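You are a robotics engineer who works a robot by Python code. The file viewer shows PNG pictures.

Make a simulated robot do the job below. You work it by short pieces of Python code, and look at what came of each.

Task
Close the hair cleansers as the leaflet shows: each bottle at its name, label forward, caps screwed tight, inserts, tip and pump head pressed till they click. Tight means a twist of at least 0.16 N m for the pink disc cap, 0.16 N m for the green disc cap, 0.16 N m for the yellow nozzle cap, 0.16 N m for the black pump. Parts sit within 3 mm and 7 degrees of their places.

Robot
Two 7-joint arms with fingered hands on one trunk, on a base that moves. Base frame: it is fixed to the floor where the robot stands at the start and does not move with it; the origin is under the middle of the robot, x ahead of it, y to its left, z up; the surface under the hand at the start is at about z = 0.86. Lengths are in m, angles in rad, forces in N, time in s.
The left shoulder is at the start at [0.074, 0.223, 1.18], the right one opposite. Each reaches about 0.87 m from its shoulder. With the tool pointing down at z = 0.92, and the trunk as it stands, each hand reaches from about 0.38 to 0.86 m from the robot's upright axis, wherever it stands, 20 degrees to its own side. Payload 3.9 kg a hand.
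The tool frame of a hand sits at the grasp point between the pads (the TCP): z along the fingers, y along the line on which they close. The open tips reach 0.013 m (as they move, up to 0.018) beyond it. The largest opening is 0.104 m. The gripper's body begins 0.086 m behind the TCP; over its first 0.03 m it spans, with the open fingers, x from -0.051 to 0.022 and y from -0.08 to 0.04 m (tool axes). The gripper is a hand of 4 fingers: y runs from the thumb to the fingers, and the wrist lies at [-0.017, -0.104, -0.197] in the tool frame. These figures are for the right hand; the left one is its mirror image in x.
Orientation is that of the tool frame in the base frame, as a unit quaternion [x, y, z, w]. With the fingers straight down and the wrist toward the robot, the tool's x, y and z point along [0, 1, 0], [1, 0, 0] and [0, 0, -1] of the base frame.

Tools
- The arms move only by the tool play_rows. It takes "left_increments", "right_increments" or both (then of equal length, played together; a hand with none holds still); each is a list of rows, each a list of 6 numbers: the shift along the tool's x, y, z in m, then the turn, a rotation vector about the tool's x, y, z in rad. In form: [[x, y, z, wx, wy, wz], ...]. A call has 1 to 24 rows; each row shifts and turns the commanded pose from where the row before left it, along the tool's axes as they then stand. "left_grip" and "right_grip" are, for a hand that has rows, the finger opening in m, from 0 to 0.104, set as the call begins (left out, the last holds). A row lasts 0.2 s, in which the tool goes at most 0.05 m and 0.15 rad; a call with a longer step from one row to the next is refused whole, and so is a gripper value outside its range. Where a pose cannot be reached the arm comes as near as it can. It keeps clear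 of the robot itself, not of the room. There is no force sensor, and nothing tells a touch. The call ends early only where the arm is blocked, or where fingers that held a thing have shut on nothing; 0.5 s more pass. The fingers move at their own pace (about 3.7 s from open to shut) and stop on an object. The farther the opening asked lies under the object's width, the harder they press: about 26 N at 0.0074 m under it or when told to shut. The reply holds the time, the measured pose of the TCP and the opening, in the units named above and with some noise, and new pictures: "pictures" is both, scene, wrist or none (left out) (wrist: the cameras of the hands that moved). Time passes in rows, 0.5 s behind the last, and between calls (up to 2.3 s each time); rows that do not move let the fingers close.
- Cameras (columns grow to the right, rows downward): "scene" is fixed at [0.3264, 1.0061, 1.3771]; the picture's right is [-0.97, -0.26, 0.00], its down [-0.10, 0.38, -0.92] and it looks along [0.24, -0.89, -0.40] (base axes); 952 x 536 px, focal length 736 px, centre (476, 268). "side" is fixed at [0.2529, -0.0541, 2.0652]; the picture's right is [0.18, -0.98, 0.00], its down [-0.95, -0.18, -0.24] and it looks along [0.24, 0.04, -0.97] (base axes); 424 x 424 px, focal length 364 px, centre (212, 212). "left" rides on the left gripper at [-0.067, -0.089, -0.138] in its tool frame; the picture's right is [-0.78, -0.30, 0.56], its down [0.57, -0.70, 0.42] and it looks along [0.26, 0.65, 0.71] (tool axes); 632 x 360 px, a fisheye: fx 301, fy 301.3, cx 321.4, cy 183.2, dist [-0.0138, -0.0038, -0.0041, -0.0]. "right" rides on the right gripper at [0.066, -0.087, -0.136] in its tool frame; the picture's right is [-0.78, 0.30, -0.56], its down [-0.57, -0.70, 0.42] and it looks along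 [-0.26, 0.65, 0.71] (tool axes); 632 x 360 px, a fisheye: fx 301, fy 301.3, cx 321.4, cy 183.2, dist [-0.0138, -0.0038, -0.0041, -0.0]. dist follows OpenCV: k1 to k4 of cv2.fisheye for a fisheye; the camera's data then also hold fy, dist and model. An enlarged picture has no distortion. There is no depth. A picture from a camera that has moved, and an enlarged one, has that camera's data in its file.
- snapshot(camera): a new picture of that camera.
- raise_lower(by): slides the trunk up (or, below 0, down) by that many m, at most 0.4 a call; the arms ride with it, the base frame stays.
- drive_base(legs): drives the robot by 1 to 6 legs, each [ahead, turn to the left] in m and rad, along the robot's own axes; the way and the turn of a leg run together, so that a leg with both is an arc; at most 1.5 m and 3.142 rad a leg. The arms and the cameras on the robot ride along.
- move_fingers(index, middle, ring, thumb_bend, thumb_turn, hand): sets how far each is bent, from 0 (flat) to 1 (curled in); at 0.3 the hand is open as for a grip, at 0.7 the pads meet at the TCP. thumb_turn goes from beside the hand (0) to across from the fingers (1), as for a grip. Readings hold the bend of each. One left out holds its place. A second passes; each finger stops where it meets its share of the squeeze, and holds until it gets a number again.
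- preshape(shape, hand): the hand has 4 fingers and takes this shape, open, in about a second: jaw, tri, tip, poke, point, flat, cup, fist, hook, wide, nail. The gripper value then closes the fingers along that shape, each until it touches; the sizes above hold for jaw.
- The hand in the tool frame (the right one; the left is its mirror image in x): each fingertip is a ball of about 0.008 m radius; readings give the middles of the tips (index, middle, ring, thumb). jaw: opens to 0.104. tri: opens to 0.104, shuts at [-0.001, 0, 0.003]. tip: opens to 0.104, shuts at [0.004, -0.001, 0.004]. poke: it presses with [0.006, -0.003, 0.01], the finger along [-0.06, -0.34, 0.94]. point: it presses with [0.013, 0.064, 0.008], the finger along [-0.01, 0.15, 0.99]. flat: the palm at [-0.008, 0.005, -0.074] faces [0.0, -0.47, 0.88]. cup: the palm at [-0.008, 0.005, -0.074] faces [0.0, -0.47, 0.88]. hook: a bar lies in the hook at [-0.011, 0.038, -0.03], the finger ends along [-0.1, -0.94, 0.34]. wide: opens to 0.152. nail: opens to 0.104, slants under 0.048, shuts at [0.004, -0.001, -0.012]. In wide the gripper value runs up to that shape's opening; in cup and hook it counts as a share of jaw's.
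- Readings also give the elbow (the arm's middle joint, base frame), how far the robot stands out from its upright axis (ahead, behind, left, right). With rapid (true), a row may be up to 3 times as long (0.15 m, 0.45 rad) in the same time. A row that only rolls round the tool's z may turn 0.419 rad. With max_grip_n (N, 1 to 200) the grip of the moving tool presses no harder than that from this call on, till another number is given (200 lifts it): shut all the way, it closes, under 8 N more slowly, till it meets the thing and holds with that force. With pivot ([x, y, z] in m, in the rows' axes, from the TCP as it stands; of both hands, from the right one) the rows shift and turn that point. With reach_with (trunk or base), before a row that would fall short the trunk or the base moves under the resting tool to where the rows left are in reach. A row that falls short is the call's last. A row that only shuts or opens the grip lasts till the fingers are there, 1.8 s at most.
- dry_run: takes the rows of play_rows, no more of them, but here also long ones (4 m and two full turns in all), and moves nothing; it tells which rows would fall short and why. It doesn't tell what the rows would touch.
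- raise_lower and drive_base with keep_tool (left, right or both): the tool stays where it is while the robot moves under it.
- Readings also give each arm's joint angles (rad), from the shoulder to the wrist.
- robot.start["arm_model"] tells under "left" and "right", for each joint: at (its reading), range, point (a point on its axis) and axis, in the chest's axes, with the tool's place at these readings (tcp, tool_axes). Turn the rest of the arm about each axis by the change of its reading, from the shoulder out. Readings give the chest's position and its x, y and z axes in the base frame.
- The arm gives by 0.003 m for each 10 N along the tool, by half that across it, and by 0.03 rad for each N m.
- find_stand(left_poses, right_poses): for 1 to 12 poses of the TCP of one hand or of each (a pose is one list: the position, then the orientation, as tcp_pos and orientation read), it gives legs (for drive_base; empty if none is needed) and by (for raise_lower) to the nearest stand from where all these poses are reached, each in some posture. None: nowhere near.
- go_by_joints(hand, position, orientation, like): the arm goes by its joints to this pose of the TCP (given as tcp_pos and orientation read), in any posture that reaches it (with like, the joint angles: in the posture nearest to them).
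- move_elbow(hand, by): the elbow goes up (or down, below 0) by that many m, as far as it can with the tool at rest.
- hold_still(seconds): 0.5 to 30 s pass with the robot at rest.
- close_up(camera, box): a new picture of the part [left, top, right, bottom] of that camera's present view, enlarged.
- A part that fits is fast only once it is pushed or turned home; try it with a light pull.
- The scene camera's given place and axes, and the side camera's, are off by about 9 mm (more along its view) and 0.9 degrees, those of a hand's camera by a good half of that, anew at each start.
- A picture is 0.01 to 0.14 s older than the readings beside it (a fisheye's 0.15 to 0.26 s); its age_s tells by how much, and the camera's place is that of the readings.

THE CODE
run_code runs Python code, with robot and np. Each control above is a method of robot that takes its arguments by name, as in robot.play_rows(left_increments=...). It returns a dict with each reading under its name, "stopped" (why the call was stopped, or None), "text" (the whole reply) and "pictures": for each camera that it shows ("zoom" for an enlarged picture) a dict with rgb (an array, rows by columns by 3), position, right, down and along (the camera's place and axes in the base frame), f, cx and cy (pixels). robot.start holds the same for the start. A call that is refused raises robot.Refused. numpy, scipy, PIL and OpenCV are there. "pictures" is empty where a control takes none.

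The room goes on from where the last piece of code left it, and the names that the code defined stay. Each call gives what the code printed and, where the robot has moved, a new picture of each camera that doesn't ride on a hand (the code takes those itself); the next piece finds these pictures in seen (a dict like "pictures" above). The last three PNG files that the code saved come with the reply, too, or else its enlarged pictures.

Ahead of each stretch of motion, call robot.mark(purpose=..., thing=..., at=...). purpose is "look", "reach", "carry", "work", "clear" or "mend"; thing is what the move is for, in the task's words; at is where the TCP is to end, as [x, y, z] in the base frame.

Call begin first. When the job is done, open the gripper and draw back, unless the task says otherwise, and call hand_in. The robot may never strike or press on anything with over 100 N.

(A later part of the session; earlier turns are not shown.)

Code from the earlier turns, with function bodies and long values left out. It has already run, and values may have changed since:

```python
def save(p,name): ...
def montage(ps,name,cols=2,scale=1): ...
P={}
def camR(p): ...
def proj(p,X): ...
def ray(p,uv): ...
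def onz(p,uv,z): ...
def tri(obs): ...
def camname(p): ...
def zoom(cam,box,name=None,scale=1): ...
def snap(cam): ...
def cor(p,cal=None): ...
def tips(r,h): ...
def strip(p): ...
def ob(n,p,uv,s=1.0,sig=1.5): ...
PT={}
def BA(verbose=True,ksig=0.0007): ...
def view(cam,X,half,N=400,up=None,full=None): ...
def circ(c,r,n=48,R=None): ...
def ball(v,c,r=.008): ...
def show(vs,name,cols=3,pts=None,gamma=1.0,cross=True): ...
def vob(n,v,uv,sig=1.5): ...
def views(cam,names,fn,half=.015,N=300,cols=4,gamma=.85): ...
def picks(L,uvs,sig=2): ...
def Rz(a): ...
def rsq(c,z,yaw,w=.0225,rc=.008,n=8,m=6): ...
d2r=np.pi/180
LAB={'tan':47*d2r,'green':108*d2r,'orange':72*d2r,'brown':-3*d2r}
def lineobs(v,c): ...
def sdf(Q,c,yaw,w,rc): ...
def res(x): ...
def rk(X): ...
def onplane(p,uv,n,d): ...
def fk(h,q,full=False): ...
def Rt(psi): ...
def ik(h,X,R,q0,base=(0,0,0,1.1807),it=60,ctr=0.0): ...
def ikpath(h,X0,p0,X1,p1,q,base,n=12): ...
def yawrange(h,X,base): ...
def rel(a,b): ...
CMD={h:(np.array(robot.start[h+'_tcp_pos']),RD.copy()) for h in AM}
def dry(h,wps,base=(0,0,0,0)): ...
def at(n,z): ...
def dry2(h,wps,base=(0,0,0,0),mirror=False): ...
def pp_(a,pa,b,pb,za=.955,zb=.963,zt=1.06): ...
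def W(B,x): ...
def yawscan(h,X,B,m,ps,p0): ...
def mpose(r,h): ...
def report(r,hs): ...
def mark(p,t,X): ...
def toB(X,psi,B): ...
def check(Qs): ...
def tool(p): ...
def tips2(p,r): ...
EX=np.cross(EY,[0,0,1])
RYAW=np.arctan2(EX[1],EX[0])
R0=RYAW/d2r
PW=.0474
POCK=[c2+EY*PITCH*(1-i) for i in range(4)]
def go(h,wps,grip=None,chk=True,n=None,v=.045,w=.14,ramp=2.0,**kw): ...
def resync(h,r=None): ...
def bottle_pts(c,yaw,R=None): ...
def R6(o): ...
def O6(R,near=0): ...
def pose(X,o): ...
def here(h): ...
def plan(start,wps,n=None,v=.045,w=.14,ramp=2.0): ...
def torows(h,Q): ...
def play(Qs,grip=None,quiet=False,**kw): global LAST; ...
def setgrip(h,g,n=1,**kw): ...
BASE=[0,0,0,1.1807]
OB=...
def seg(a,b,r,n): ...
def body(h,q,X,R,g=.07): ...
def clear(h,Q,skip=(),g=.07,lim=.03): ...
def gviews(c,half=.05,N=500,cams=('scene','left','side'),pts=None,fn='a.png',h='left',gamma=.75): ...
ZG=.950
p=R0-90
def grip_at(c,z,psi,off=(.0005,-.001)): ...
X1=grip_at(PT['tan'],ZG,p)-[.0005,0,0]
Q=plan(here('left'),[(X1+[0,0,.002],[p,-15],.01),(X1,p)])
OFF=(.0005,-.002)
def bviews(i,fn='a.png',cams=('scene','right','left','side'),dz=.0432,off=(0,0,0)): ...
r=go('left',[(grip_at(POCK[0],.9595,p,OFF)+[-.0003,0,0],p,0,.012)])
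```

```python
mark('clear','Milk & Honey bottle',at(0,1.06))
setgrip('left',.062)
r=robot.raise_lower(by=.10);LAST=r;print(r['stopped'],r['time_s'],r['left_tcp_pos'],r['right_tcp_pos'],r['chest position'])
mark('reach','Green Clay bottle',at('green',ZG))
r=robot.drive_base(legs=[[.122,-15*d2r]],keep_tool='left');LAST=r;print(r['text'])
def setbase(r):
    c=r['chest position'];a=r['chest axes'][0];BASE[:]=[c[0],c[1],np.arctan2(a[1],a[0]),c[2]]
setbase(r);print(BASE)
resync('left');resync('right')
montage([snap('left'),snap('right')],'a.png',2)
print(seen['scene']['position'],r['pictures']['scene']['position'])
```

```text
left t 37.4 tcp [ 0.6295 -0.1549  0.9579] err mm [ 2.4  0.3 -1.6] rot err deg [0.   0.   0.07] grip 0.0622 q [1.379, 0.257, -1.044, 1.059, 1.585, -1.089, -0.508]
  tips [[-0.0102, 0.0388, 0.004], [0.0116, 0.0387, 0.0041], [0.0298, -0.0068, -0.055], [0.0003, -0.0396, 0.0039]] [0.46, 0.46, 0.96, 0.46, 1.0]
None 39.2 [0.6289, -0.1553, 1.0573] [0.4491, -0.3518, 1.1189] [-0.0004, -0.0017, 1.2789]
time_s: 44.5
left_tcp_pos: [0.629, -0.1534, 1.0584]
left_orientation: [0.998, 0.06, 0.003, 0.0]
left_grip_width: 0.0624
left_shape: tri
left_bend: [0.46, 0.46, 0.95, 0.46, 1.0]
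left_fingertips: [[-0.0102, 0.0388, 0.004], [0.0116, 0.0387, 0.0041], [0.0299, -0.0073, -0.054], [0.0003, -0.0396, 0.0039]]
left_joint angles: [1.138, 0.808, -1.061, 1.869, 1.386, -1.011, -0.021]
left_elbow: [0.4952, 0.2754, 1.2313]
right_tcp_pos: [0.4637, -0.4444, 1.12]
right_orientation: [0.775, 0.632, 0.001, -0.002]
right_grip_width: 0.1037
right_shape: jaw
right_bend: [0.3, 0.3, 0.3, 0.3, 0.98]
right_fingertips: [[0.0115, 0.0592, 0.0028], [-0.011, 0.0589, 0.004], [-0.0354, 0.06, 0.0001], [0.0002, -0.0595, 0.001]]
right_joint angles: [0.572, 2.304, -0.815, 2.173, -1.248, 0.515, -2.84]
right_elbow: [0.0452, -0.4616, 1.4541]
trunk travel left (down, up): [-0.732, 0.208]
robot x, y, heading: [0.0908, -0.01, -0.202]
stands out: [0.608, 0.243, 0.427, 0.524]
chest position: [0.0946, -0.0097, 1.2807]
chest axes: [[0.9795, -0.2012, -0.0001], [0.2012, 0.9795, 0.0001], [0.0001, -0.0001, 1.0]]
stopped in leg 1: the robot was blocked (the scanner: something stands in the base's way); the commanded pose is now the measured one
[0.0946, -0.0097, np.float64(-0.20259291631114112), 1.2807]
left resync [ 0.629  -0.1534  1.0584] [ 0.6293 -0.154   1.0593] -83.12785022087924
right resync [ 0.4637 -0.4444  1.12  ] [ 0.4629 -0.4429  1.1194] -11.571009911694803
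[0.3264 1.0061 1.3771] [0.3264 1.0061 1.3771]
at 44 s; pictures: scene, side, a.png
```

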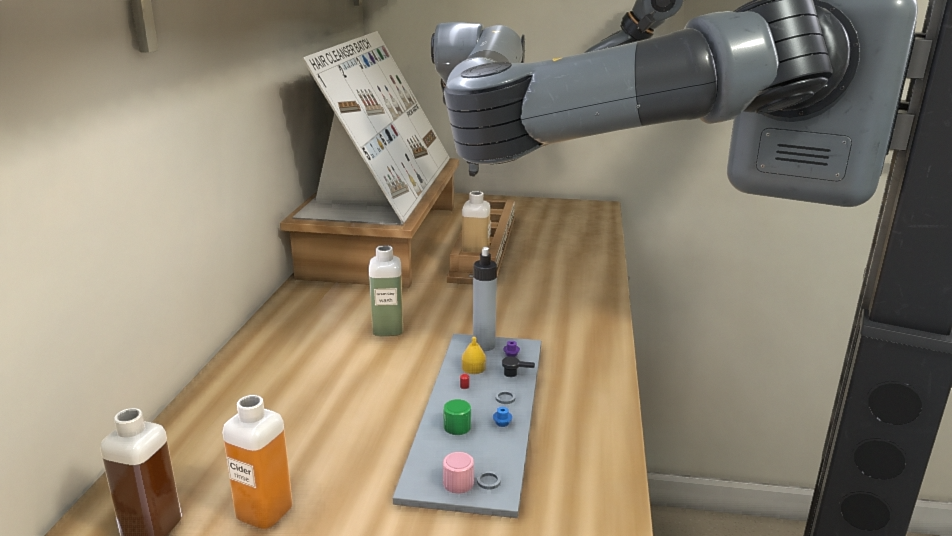

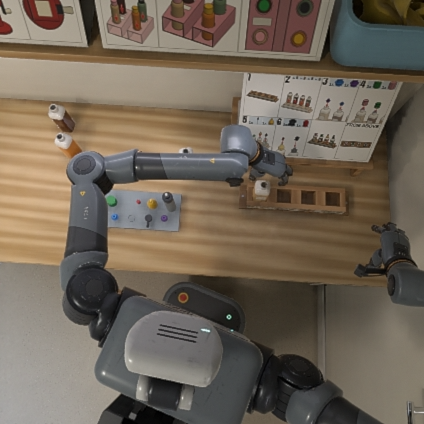

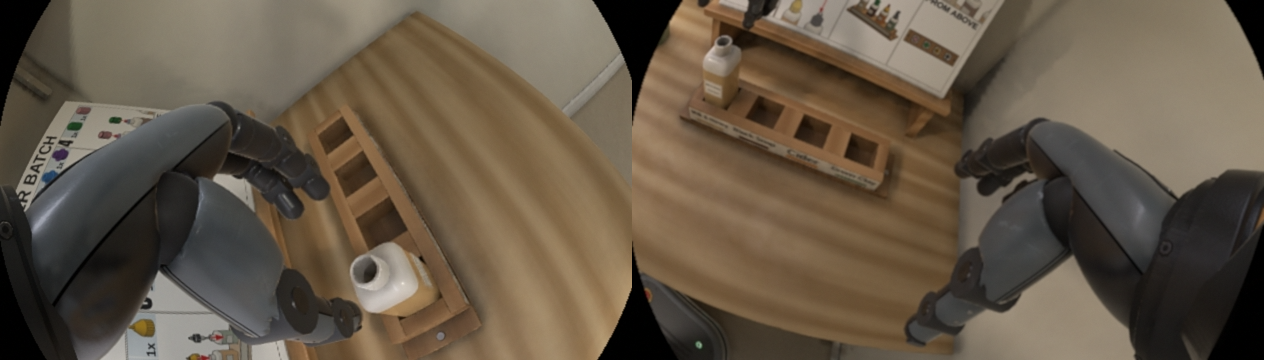

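```python
OB['P0']=(at(0,1.004),.03)
def bplan(start,n,pa,i,pb,zt=1.06,via=()):
    X1=grip_at(PT[n],ZG,pa,OFF);X2=grip_at(POCK[i],.9605,pb,OFF)
    Q1=plan(start,[(X1+[0,0,.08],pa,.025),(X1,pa,0,.025)])
    Q2=plan((X1,pa),[(X1+[0,0,.07],pa,.03)]+list(via)+[(X2+[0,0,.06],pb,.01),(X2,pb)])
    return Q1,Q2
def shiftB(Q,dyaw,dz=0):
    Q=Q.copy();c=np.array([BASE[0],BASE[1],0]);Q[:,:3]=(Q[:,:3]-c)@Rz(dyaw*d2r)+c-[0,0,dz];Q[:,3]-=dyaw;return Q
pg=LAB['green']/d2r-270;pb=LAB['brown']/d2r+90;po=LAB['orange']/d2r-180
for dy in (0,-6):
    for n,pa,i,pp in [('green',pg,3,R0-90),('brown',pb,1,R0-90),('orange',po,2,R0)]:
        Q1,Q2=bplan(here('left'),n,pa,i,pp)
        print(dy,n,check({'left':shiftB(Q1,dy)}),check({'left':shiftB(np.r_[Q1,Q2],dy)}))
```

```text
31 rows: ['left hand would fall short: row 23, 24 (row 23: the arm is stretched; short by 0.026 m and 0.035 rad; the last pose is in reach with the trunk moved by -0.1 m; with reach_with the robot looks for a place from which the rows are in reach)']
0 green True False
0 brown True True
20 rows: ['left hand would fall short: row 18, 20 (row 18: the arm is stretched; short by 0.012 m and 0.0 rad; the last pose is in reach with the trunk moved by -0.05 m; with reach_with the robot looks for a place from which the rows are in reach)']
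43 rows: ['left hand would fall short: row 11, 12 (row 11: the arm is stretched; short by 0.029 m and 0.0 rad; another posture of the arm reaches the last pose; with reach_with the robot looks for a place from which the rows are in reach)']
0 orange False False
-6 green True True
-6 brown True True
-6 orange True True
at 44 s; pictures: scene, side
```

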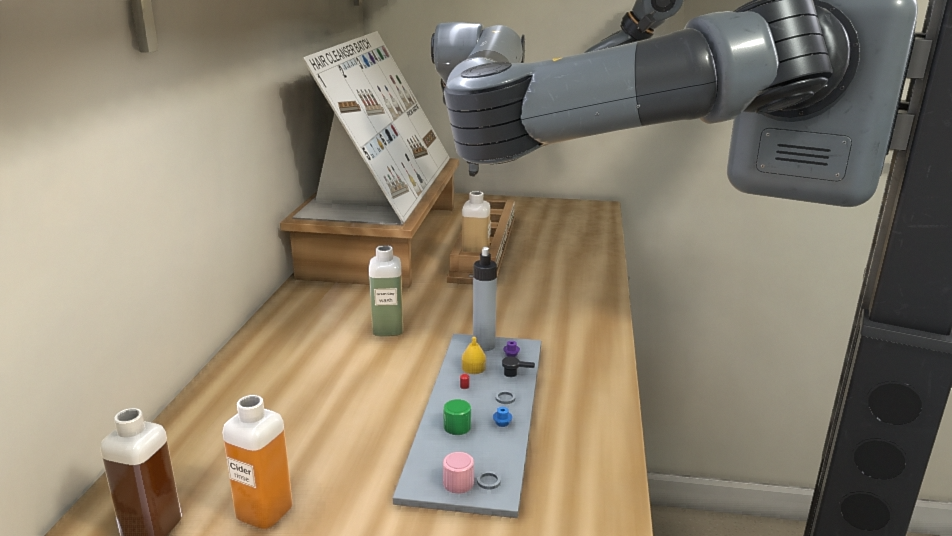

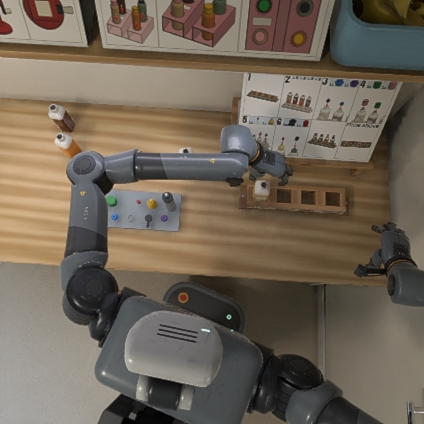

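```python
def shiftB(Q,dyaw,dz=0,dx=0):
    Q=np.array(Q,float);c=np.array([BASE[0],BASE[1],0]);Q[:,:3]=(Q[:,:3]-c-[dx,0,0])@Rz(dyaw*d2r)+c-[0,0,dz];Q[:,3]-=dyaw;return Q
def okq(h,Q):
    i=np.unique(np.linspace(0,len(Q)-1,min(24,len(Q))).round().astype(int))
    t=robot.dry_run(**{h+'_increments':torows(h,Q[i])})['text']
    return 'ok' if 'every row is in reach' in t else t.split('short: ')[1][:75]
def wq(L): return np.array([np.r_[X,o,0,0][:6] for X,o in L])
for o in [(-7,0,0),(-9,0,-.008),(-11,0,-.008),(0,-.08,0)]:
    print(o)
    for n,pa,i,pp in [('green',pg,3,R0-90),('brown',pb,1,R0-90),('orange',po,2,R0)]:
        print('  ',n,okq('left',shiftB(wq(pp_(n,pa,i,pp,.95,.96,1.03)),*o)))
    for n,z,pa,i,pps in [('purple',.89,-20,0,[-20]),('blue',.89,-20,1,[-20]),('pinktop',.89,20,0,[50,-40,-130]),('greentop',.89,20,1,[40,-40,-130]),('yeltop',.885,0,2,[20,-40,-110]),('headtop',.89,-80,3,[-80])]:
        print('  ',n,okq('left',shiftB(wq([(at(n,1.07),pa),(at(n,z),pa),(at(n,1.07),pa)]+[(at(i,1.03),k) for k in pps]),*o)))
    print('   pump R',okq('right',shiftB(wq([(at('stem',1.07),30),(at('stem',.99),30),(at('stem',1.14),30),(at(3,1.15),-5),(at(3,1.0),-5),(at(3,1.0),-90),(at(3,1.0),-170)]),*o)))
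```

```text
(-7, 0, 0)
   green ok
   brown row 1, 2, 3, 4, 5 (row 1: joint 6, 7 at its end (1 is at the shoulder); sho
   orange row 2 (row 2: the arm is stretched; short by 0.018 m and 0.0 rad; another p
   purple row 1, 2, 3, 4 (row 1: the arm would meet the robot's body; short by 0.151 
   blue row 1, 2, 3, 4 (row 1: joint 4, 6 at its end (1 is at the shoulder); short 
   pinktop row 1, 2, 3, 4, 5 (row 1: the arm would meet the robot's body; short by 0.3
   greentop row 1, 2, 3, 4, 5 (row 1: the arm would meet the robot's body; short by 0.2
   yeltop row 1, 2, 3, 4 (row 1: the arm would meet the robot's body; short by 0.154 
   headtop row 1, 2, 3, 4 (row 1: joint 4, 6 at its end (1 is at the shoulder); short 
   pump R row 1, 2, 3, 4, 5, 6, 7 (row 1: the arm would meet the other arm; short by 
(-9, 0, -0.008)
   green ok
   brown row 1, 2, 3, 4, 5 (row 1: joint 6, 7 at its end (1 is at the shoulder); sho
   orange row 2 (row 2: the arm is stretched; short by 0.041 m and 0.0 rad; another p
   purple row 1, 2, 3, 4 (row 1: the arm would meet the robot's body; short by 0.16 m
   blue row 1, 2, 3, 4 (row 1: joint 4, 6 at its end (1 is at the shoulder); short 
   pinktop row 1, 2, 3, 4, 5 (row 1: the arm would meet the robot's body; short by 0.4
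   greentop row 1, 2, 3, 4, 5 (row 1: the arm would meet the robot's body; short by 0.2
   yeltop row 1, 2, 3, 4 (row 1: the arm would meet the robot's body; short by 0.165 
   headtop row 1, 2, 3, 4 (row 1: joint 4 at its end (1 is at the shoulder); short by 
   pump R row 1, 2, 3, 4, 5, 6, 7 (row 1: the arm would meet the other arm; short by 
(-11, 0, -0.008)
   green ok
   brown row 1, 2, 3, 4, 5 (row 1: joint 6, 7 at its end (1 is at the shoulder); sho
   orange row 2 (row 2: the arm is stretched; short by 0.041 m and 0.0 rad; another p
   purple row 1, 2, 3, 4 (row 1: the arm would meet the robot's body; short by 0.176 
   blue row 1, 2, 3, 4 (row 1: joint 4, 6 at its end (1 is at the shoulder); short 
   pinktop row 1, 2, 3, 4, 5 (row 1: the arm would meet the robot's body; short by 0.4
   greentop row 1, 2, 3, 4, 5 (row 1: the arm would meet the robot's body; short by 0.3
   yeltop row 1, 2, 3, 4 (row 1: the arm would meet the robot's body; short by 0.186 
   headtop row 1, 2, 3, 4 (row 1: joint 4 at its end (1 is at the shoulder); short by 
   pump R row 1, 2, 3, 4, 5, 6, 7 (row 1: the arm would meet the other arm; short by 
(0, -0.08, 0)
   green ok
   brown ok
   orange ok
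   purple row 1, 2, 3, 4 (row 1: joint 4, 6 at its end (1 is at the shoulder); short 
   blue row 1, 2, 3, 4 (row 1: joint 4, 6 at its end (1 is at the shoulder); short 
   pinktop row 1, 2, 3, 4 (row 1: joint 4, 6 at its end (1 is at the shoulder); short 
   greentop row 1, 2, 3, 4, 5 (row 1: joint 4, 6 at its end (1 is at the shoulder); sho
   yeltop row 1, 2, 3, 4, 5 (row 1: joint 4, 6 at its end (1 is at the shoulder); sho
   headtop ok
   pump R row 1, 2, 3, 4, 5 (row 1: the arm would meet the other arm; short by 0.203
at 44 s; pictures: scene, side
```

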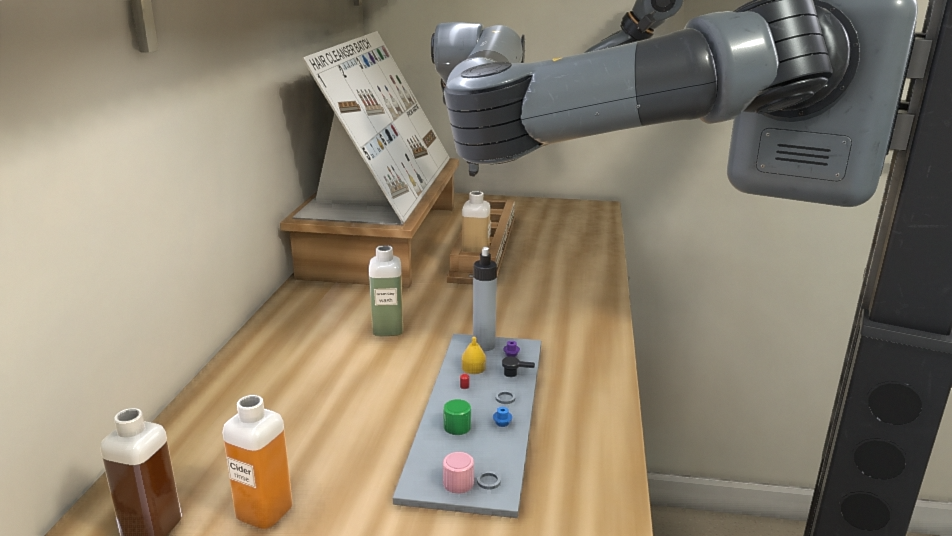

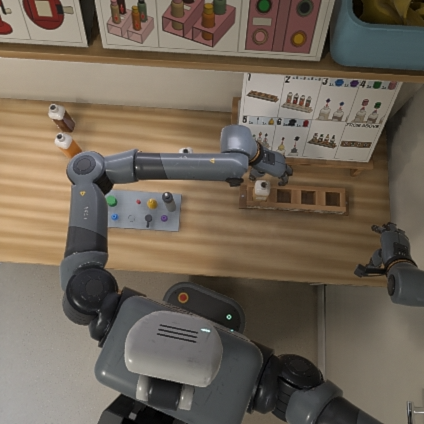

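```python
DZ=-.07
X1=grip_at(PT['green'],ZG,pg,OFF);X2=grip_at(POCK[3],.9605,p,OFF)
Q1=plan(here('left'),[(X1+[0,0,-DZ],pg)])
Q2=plan((X1,pg),[(X1+[0,0,.06],pg,.03,.02),([.555,-.09,1.012],-105,.08,.03),([.565,-.25,1.012],p,.06,.03),(X2+[0,0,.052],p,.008,.03),(X2,p)],w=.11)
print(len(Q1),len(Q2),okq('left',Q1),okq('left',np.r_[Q1,shiftB(Q2,0,DZ)]),clear('left',Q1,skip=('green',)))
for n,pa,i,pp in [('brown',pb,1,R0-90),('orange',po,2,R0)]:
    Qa,Qb=bplan(here('left'),n,pa,i,pp);print(n,okq('left',shiftB(Qa,0,DZ)),okq('left',shiftB(np.r_[Qa,Qb],0,DZ)))
print('margin',okq('left',np.r_[Q1,shiftB(Q2,0,DZ,-.006)]),okq('left',np.r_[Q1,shiftB(Q2,0,-.09,-.006)]))
```

```text
12 25 ok row 24 (row 24: the arm would meet the robot's body; short by 0.013 m and 0 {}
brown ok ok
orange ok ok
margin row 24 (row 24: the arm would meet the robot's body; short by 0.04 m and 0. row 24 (row 24: the arm would meet the robot's body; short by 0.03 m and 0.
at 44 s; pictures: scene, side
```

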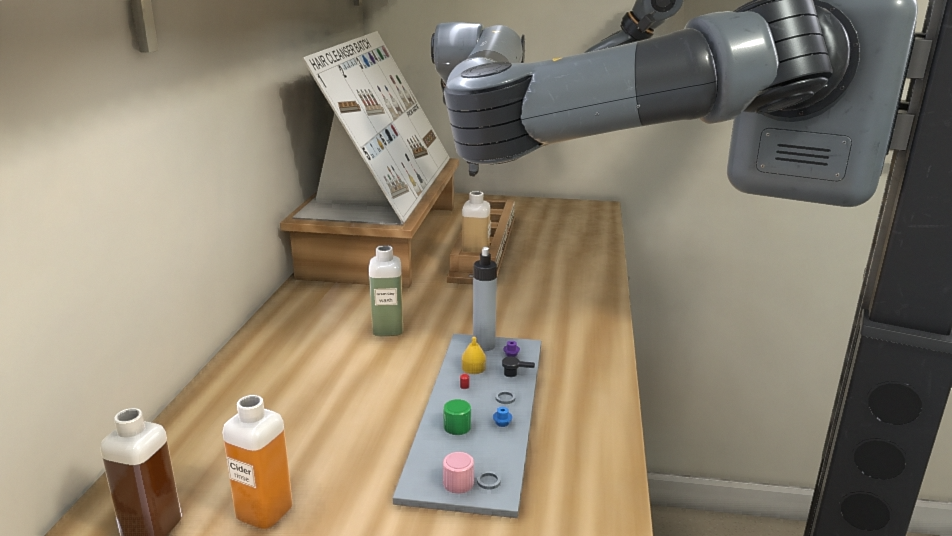

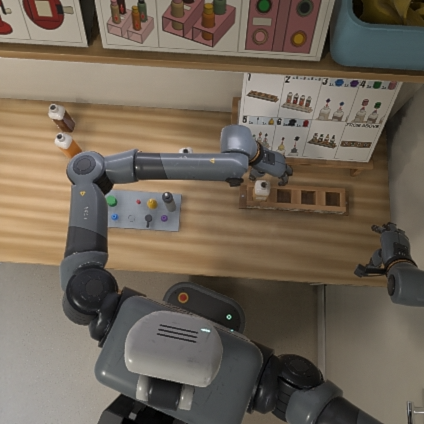

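```python
for o in [(-7,0,0),(-8,0,-.006),(-10,0,-.008),(-6,-.04,-.006),(-8,-.03,-.012)]:
    out=[okq('left',shiftB(np.r_[Q1,Q2],*o))]
    for n,pa,i,pp in [('brown',pb,1,R0-90),('orange',po,2,R0)]:
        Qa,Qb=bplan(here('left'),n,pa,i,pp);out+=[okq('left',shiftB(Qa,*o)),okq('left',shiftB(np.r_[Qa,Qb],*o))]
    for n,z,pa,i in [('purple',.89,-60,0),('blue',.89,-60,1),('pinktop',.89,20,0),('greentop',.89,20,1),('yeltop',.885,0,2),('headtop',.89,-80,3)]:
        out.append(okq('left',shiftB(plan(here('left'),[(at(n,1.07),pa),(at(n,z),pa)]),*o)))
    print(o,out)
```

```text
(-7, 0, 0) ['ok', 'ok', 'ok', 'ok', 'ok', 'row 6, 7, 8, 9, 10, 11, 12, 13 (row 6: joint 4, 6 at its end (1 is at the s', 'row 9, 10, 11, 12, 13 (row 9: joint 4, 5 at its end (1 is at the shoulder);', 'row 7, 8, 9, 10, 11, 12, 13, 14, 15, 16, 17, 18, 19 (row 7: joint 4, 6 at i', 'row 8, 9, 10, 11, 12, 13, 14, 15, 16, 17, 18, 19 (row 8: the arm would meet', "row 9, 10, 11, 12, 13, 14, 15, 16, 17 (row 9: the arm would meet the robot'", 'row 9 (row 9: joint 4, 5 at its end (1 is at the shoulder); short by 0.012 ']
(-8, 0, -0.006) ['ok', 'ok', 'ok', 'row 19, 20 (row 19: the arm is stretched; short by 0.009 m and 0.0 rad; the', 'row 11, 12 (row 11: the arm is stretched; short by 0.021 m and 0.0 rad; ano', 'row 6, 7, 8, 9, 10, 11 (row 6: joint 4, 6 at its end (1 is at the shoulder)', 'row 9, 10, 11, 12, 13 (row 9: joint 4, 5 at its end (1 is at the shoulder);', 'row 7, 8, 9, 10, 11, 12, 13, 14, 15, 16, 17, 18, 19 (row 7: joint 4, 6 at i', 'row 8, 9, 10, 11, 12, 13, 14, 15, 16, 17, 18, 19 (row 8: the arm would meet', "row 9, 10, 11, 12, 13, 14, 15, 16, 17 (row 9: the arm would meet the robot'", 'ok']
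(-10, 0, -0.008) ['ok', 'ok', 'ok', 'row 18, 19, 20 (row 18: the arm is stretched; short by 0.013 m and 0.0 rad;', 'row 11, 12 (row 11: the arm is stretched; short by 0.02 m and 0.0 rad; anot', 'row 6, 7, 8, 9, 10, 11, 12, 13 (row 6: joint 4, 6 at its end (1 is at the s', 'row 9, 10, 11, 12, 13 (row 9: joint 4, 5 at its end (1 is at the shoulder);', 'row 7, 8, 9, 10, 11, 12, 13, 14, 15, 16, 17, 18, 19 (row 7: joint 4, 6 at i', 'row 8, 9, 10, 11, 12, 13, 14, 15, 16, 17, 18, 19 (row 8: the arm would meet', 'row 8, 9, 10, 11, 12, 13, 14, 15, 16, 17 (row 8: the arm would meet the rob', 'row 9 (row 9: joint 4, 5 at its end (1 is at the shoulder); short by 0.012 ']
(-6, -0.04, -0.006) ['ok', 'ok', 'ok', 'ok', 'ok', 'row 6, 7, 8, 9, 10, 11, 12, 13 (row 6: joint 4 at its end (1 is at the shou', 'row 10, 11, 12, 13 (row 10: joint 2, 4, 5 at its end (1 is at the shoulder)', 'row 7, 8, 9, 10, 11, 12, 13, 14, 15, 16, 17, 18, 19 (row 7: joint 4, 6 at i', 'row 8, 9, 10, 11, 12, 13, 14, 15, 16, 17, 18, 19 (row 8: joint 4, 6 at its ', 'row 8, 9, 10, 11, 12, 13, 14, 15, 16, 17 (row 8: joint 4, 6 at its end (1 i', 'ok']
(-8, -0.03, -0.012) ['ok', 'ok', 'ok', 'row 19, 20 (row 19: the arm is stretched; short by 0.017 m and 0.0 rad; the', 'row 11, 12 (row 11: the arm is stretched; short by 0.01 m and 0.0 rad; anot', 'row 6, 7, 8, 9, 10, 11, 12, 13 (row 6: joint 4, 6 at its end (1 is at the s', 'row 10, 11, 12, 13, 14 (row 10: joint 2, 4, 5 at its end (1 is at the shoul', 'row 7, 8, 9, 10, 11, 12, 13, 14, 15, 16, 17, 18, 19 (row 7: joint 4, 6 at i', 'row 8, 9, 10, 11, 12, 13, 14, 15, 16, 17, 18, 19 (row 8: joint 4, 6 at its ', 'row 8, 9, 10, 11, 12, 13, 14, 15, 16, 17 (row 8: joint 4, 6 at its end (1 i', 'ok']
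at 44 s; pictures: scene, side
```

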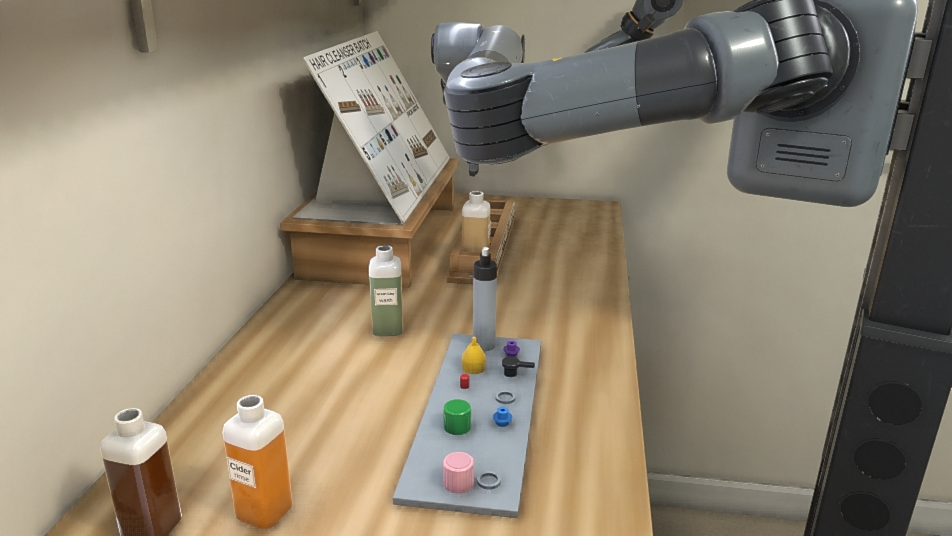

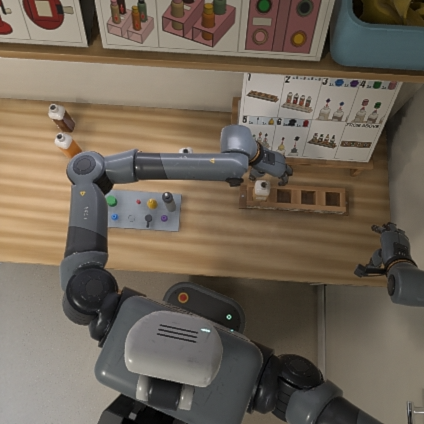

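```python
r=robot.drive_base(legs=[[-.003,-7*d2r]],keep_tool='left');LAST=r;print(r['stopped'],r['time_s'],r['robot x, y, heading'],r['left_joint angles'])
setbase(r);print(BASE)
resync('left');resync('right')
Q1=plan(here('left'),[(X1+[0,0,.08],pg,.025),(X1,pg,0,.025)])
out=[okq('left',np.r_[Q1,Q2])]
for n,pa,i,pp in [('brown',pb,1,R0-90),('orange',po,2,R0)]:
    Qa,Qb=bplan(here('left'),n,pa,i,pp);out+=[okq('left',Qa),okq('left',np.r_[Qa,Qb])]
print(out,clear('left',np.r_[Q1,Q2],skip=('green',),g=.06))
```

```text
stopped in leg 1: the robot was blocked (the scanner: something stands in the base's way); the commanded pose is now the measured one 47.8 [0.09, -0.0057, -0.279] [1.079, 0.922, -1.026, 1.939, 1.382, -1.0, 0.003]
[0.0919, -0.0091, np.float64(-0.2786018651004747), 1.2798]
left resync [ 0.6286 -0.153   1.0578] [ 0.6293 -0.153   1.0597] -83.37662943344768
right resync [ 0.4272 -0.4701  1.1198] [ 0.4274 -0.4689  1.1188] -15.879971068957978
['ok', 'ok', 'ok', 'row 19 (row 19: the arm is stretched; short by 0.008 m and 0.0 rad; the las', 'row 11 (row 11: the arm is stretched; short by 0.009 m and 0.0 rad; another'] {'P0': (0.024, 'fing', 26)}
at 48 s; pictures: scene, side
```

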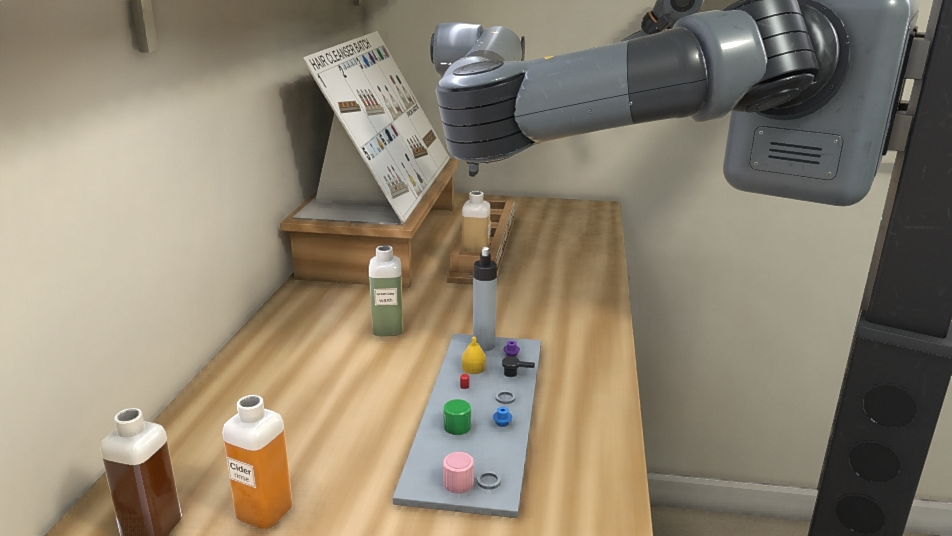

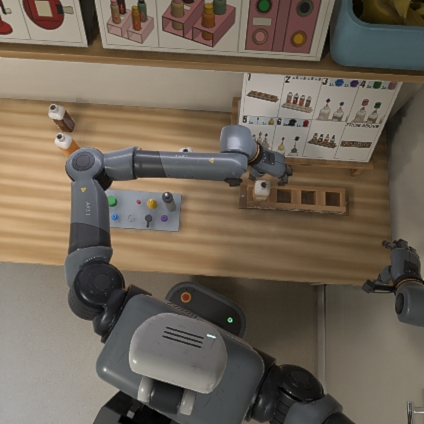

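```python
DZ=-.06
print(okq('left',shiftB(np.r_[Q1,Q2],0,DZ,-.008)))
Qa,Qb=bplan(here('left'),'orange',po,2,R0);o1=okq('left',shiftB(np.r_[Qa,Qb],0,DZ));o2=okq('left',shiftB(np.r_[Q1,Q2],0,DZ));print(o1,o2)
assert o1==o2=='ok'
mark('reach','Green Clay bottle',X1)
go('left',[(X1+[-.004,-.016,.085],pg+3,.03),(X1+[0,0,-DZ],pg)])
def trunk(dz):
    global LAST
    r=robot.raise_lower(by=dz);LAST=r;setbase(r)
    for h in CMD: CMD[h]=(CMD[h][0]+[0,0,dz],CMD[h][1])
    report(r,['left']);return r
trunk(DZ)
A=gviews(at('green',.95),.05,400,('scene','left'),bottle_pts(PT['green'],LAB['green']))
print(tool(snap('left'))[0]-CMD['left'][0])
```

```text
ok
ok ok
left t 50.5 tcp [0.6928 0.1036 1.0105] err mm [-1.3  0.5  0.5] rot err deg [-0.23 -0.12  0.17] grip 0.0624 q [1.011, 0.981, -0.871, 1.328, 1.943, -1.878, -1.92]
left t 51.8 tcp [0.6941 0.1035 0.95  ] err mm [-0.   0.4  0. ] rot err deg [-0.04 -0.25  0.17] grip 0.0624 q [1.026, 0.986, -0.894, 1.328, 1.957, -1.868, -1.922]
[ 0.0001 -0.0009  0.0015]
at 52 s; pictures: scene, side, a.png
```

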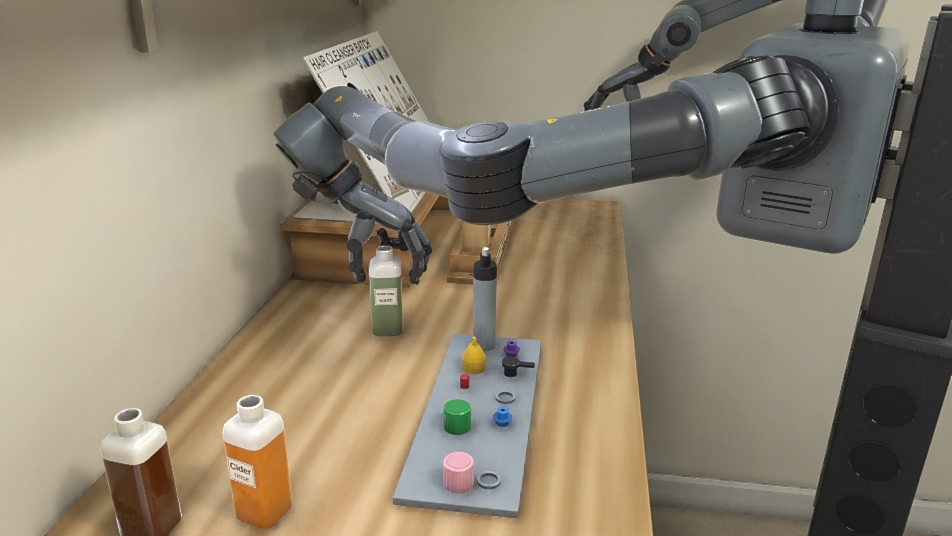

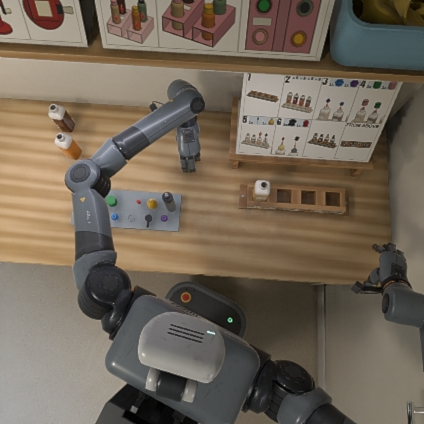

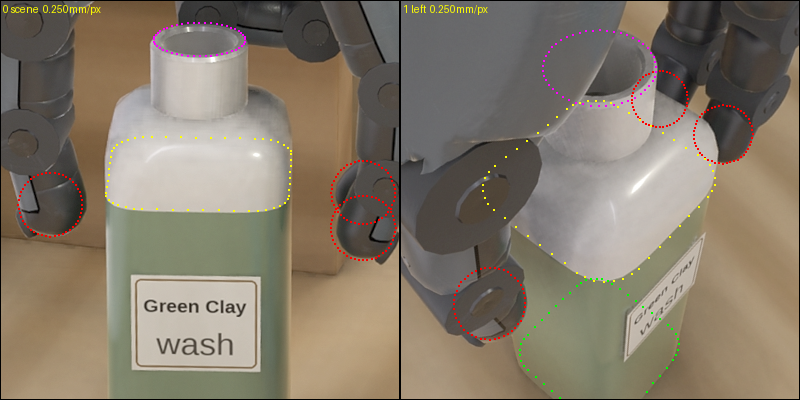

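```python
r=setgrip('left',0)
A=gviews(at('green',.95),.05,400,('scene','left'),bottle_pts(PT['green'],LAB['green']),fn='b.png')
del OB['green']
mark('carry','Green Clay bottle',X2)
Q=plan(here('left'),[(X1+[0,0,.06],pg,.03,.018),([.55,-.09,1.012],-105,.08,.032),([.56,-.25,1.012],p,.06,.032),(X2+[0,0,.052],p,.008,.03),(X2+[0,0,.0385],p,0,.012)],w=.11)
print(len(Q));assert check({'left':Q})
r=play({'left':Q});print(r['left_fingertips'])
L=bviews(3)
print(tool(snap('left'))[0]-CMD['left'][0])
```

```text
left t 53.7 tcp [0.6941 0.1031 0.9492] err mm [-0.  -0.  -0.8] rot err deg [ 0.12 -0.23  0.17] grip 0.0349 q [1.025, 0.986, -0.895, 1.326, 1.955, -1.868, -1.922]
  tips [[-0.0088, 0.0233, 0.0043], [0.0106, 0.0244, 0.0041], [0.0292, -0.0069, -0.0616], [0.0008, -0.0317, 0.0029]] [0.57, 0.57, 1.0, 0.6, 1.0]
25
left t 60.4 tcp [ 0.6546 -0.3939  0.9985] err mm [-0.4 -0.2 -0.5] rot err deg [-0.01  0.11 -0.04] grip 0.0339 q [1.491, 0.066, -1.131, 0.829, 1.477, -0.956, -0.197]
[[-0.0088, 0.0233, 0.0043], [0.0106, 0.0244, 0.0041], [0.0298, -0.0033, -0.064], [-0.0002, -0.0326, 0.0032]]
[-0.0001 -0.0006  0.0003]
at 60 s; pictures: scene, side, b.png, a.png
```

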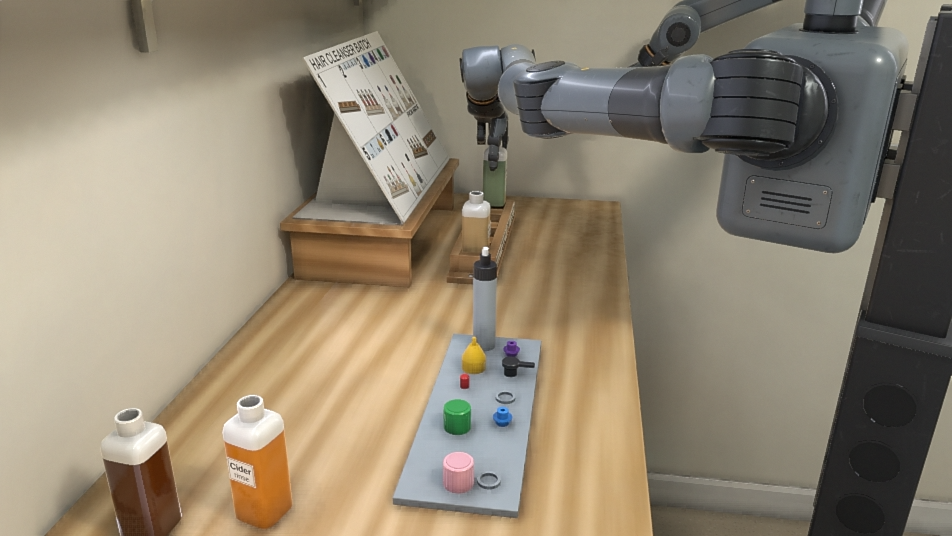

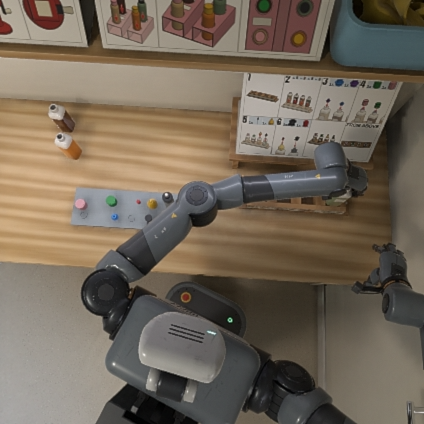

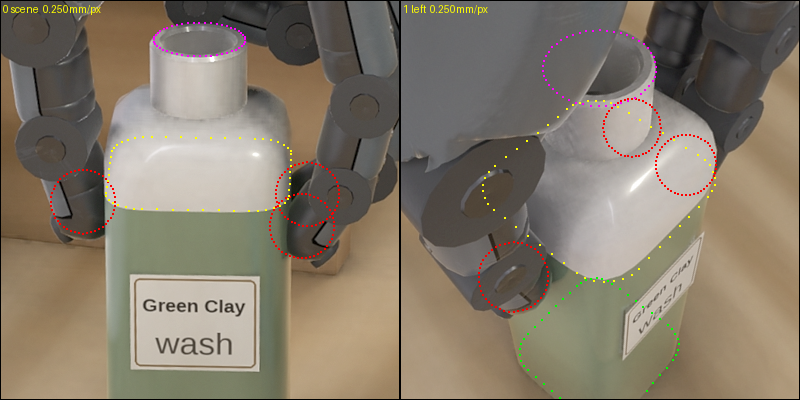

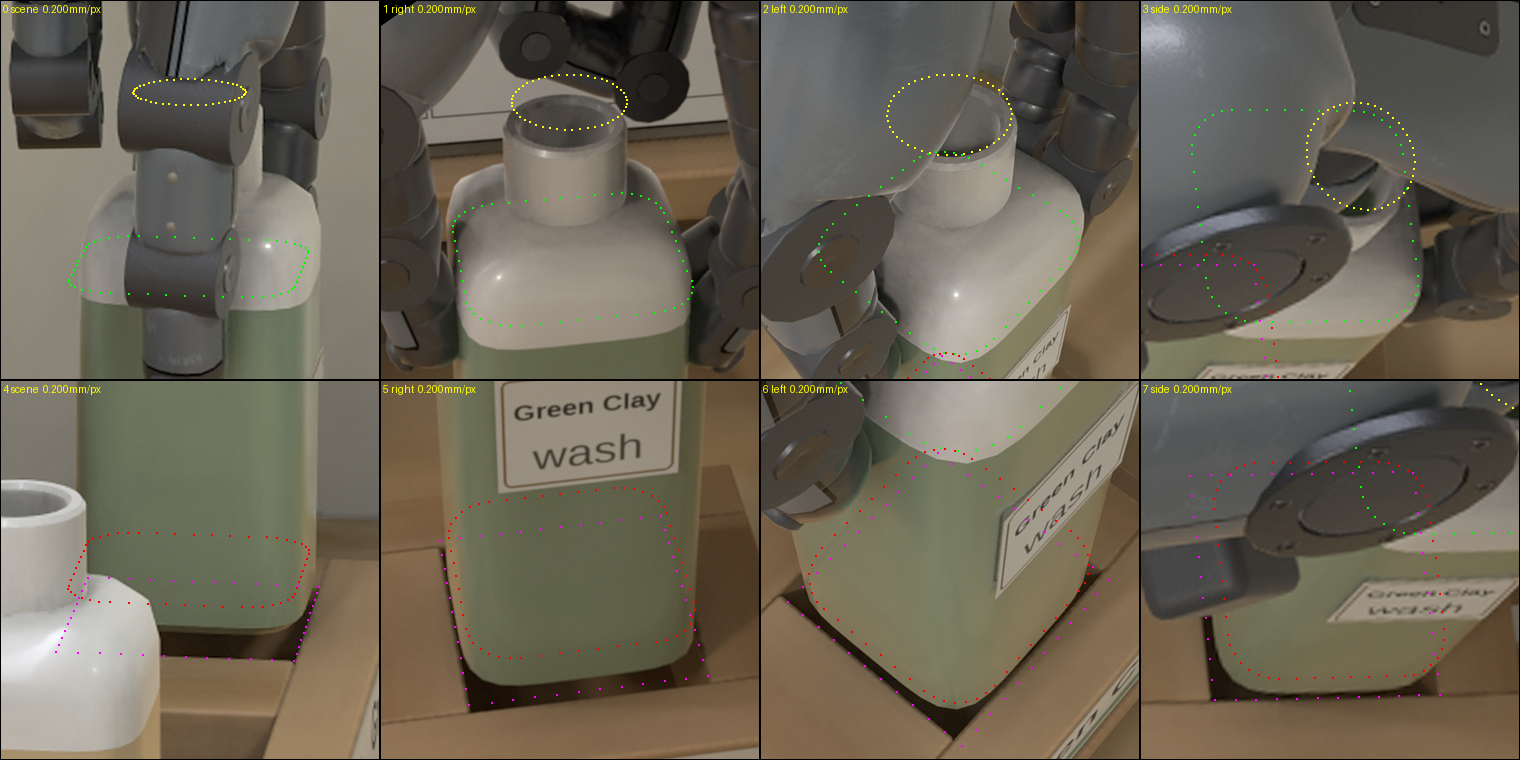

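```python
X=CMD['left'][0]+EX*.0023
r=go('left',[(X-[0,0,.0015],[p,-.8],.001,.003),([X[0],X[1],.9622],[p,-.8],0,.012)],ramp=1.5);print(r['left_fingertips'])
L=bviews(3,cams=('scene','right'),dz=1.004-.9622)
```

```text
left t 62.1 tcp [ 0.6563 -0.3936  0.9624] err mm [-0.9 -0.1  0.2] rot err deg [-0.28 -0.24 -0.04] grip 0.0339 q [1.447, 0.016, -1.133, 0.747, 1.473, -0.915, -0.262]
[[-0.0088, 0.0233, 0.0043], [0.0106, 0.0244, 0.0041], [0.0298, -0.0033, -0.064], [-0.0002, -0.0326, 0.0032]]
at 62 s; pictures: scene, side, a.png
```

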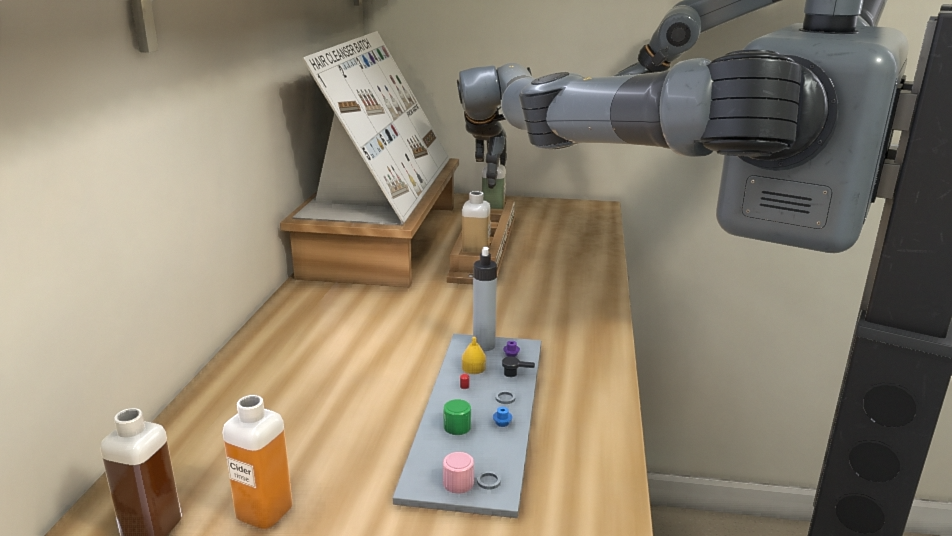

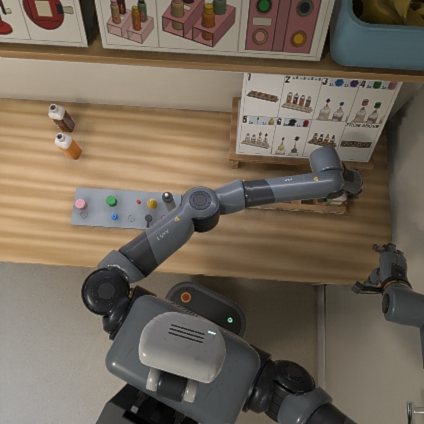

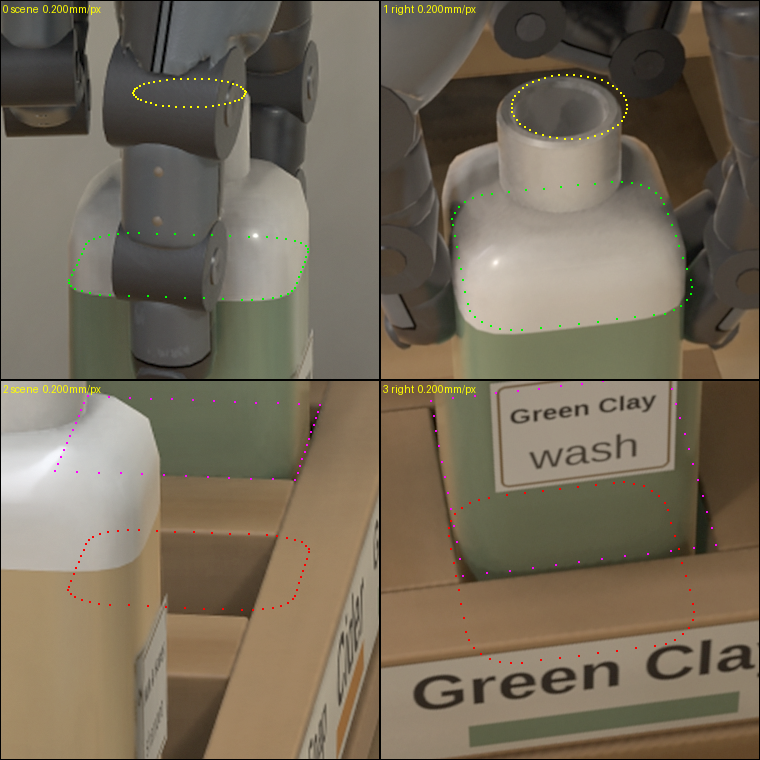

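```python
mark('clear','Green Clay bottle',at(3,1.04))
setgrip('left',.064)
OB['P3']=(at(3,1.004),.03)
X1=grip_at(PT['brown'],ZG,pb,OFF);X2=grip_at(POCK[1],.9605,p,OFF)
X=CMD['left'][0]
Q=plan(here('left'),[([X[0],X[1],1.05],p,.03),(X1+[0,0,.085],pb,.025,.049),(X1+[0,0,.05],pb)],w=.148,ramp=1.0)
Qd=plan((Q[-1,:3],pb),[(X1,pb,0,.025)])
print(len(Q),clear('left',np.r_[Q,Qd],skip=('brown','P3'),g=.064));assert check({'left':np.r_[Q,Qd]})
```

```text
left t 64.2 tcp [ 0.6553 -0.3945  0.9622] err mm [-1.9 -1.   0. ] rot err deg [-0.17 -0.24 -0.04] grip 0.0657 q [1.449, 0.012, -1.133, 0.742, 1.471, -0.916, -0.26]
  tips [[-0.0101, 0.0389, 0.0038], [0.0112, 0.0403, 0.0044], [0.0298, -0.0073, -0.0536], [0.0012, -0.0411, 0.0025]] [0.45, 0.45, 0.95, 0.45, 1.0]
24 {'P0': (0.029, 'thumb', 6), 'leaflet': (0.007, 'fing', 9), 'wallB': (0.009, 'cam', 28)}
at 64 s; pictures: scene, side
```

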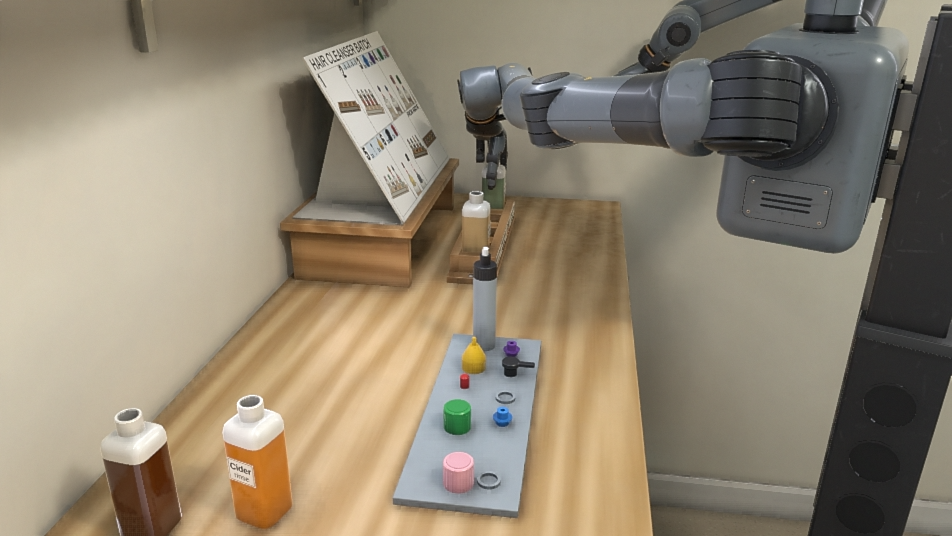

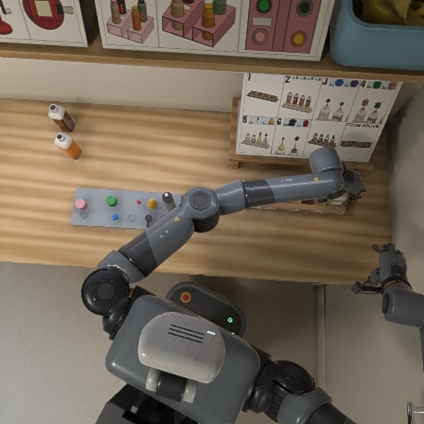

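```python
bx=rk(tri([(cor(P['l_w']),np.array((683,415))/1.5),(cor(P['sc_leaf']),np.array((68,95))/1.5)])[0]);print('bracket',bx);assert bx[0]>.905
mark('reach','Black Soap bottle',X1)
Q=plan(here('left'),[([X[0],X[1],1.05],p,.03),([.64,-.02,1.06],-17,.15,.049),(X1+[0,0,.085],pb,.025,.049),(X1+[0,0,.05],pb)],w=.148,ramp=1.0)
print(len(Q),clear('left',np.r_[Q,Qd],skip=('brown','P3'),g=.064));assert check({'left':np.r_[Q,Qd]})
r=play({'left':Q})
A=gviews(at('brown',.96),.06,450,('scene','left'),bottle_pts(PT['brown'],LAB['brown']))
print(tool(snap('left'))[0]-CMD['left'][0])
```

```text
bracket [0.9166 0.184  1.2795]
24 {'wallB': (0.009, 'cam', 28)}
left t 69.5 tcp [0.7685 0.5574 1.0013] err mm [-0.9  0.4  1.3] rot err deg [-0.11 -0.    0.29] grip 0.0657 q [0.873, 1.55, -1.138, 1.206, 1.124, -1.438, 1.827]
[-0.0013 -0.0001  0.0017]
at 69 s; pictures: scene, side, a.png
```

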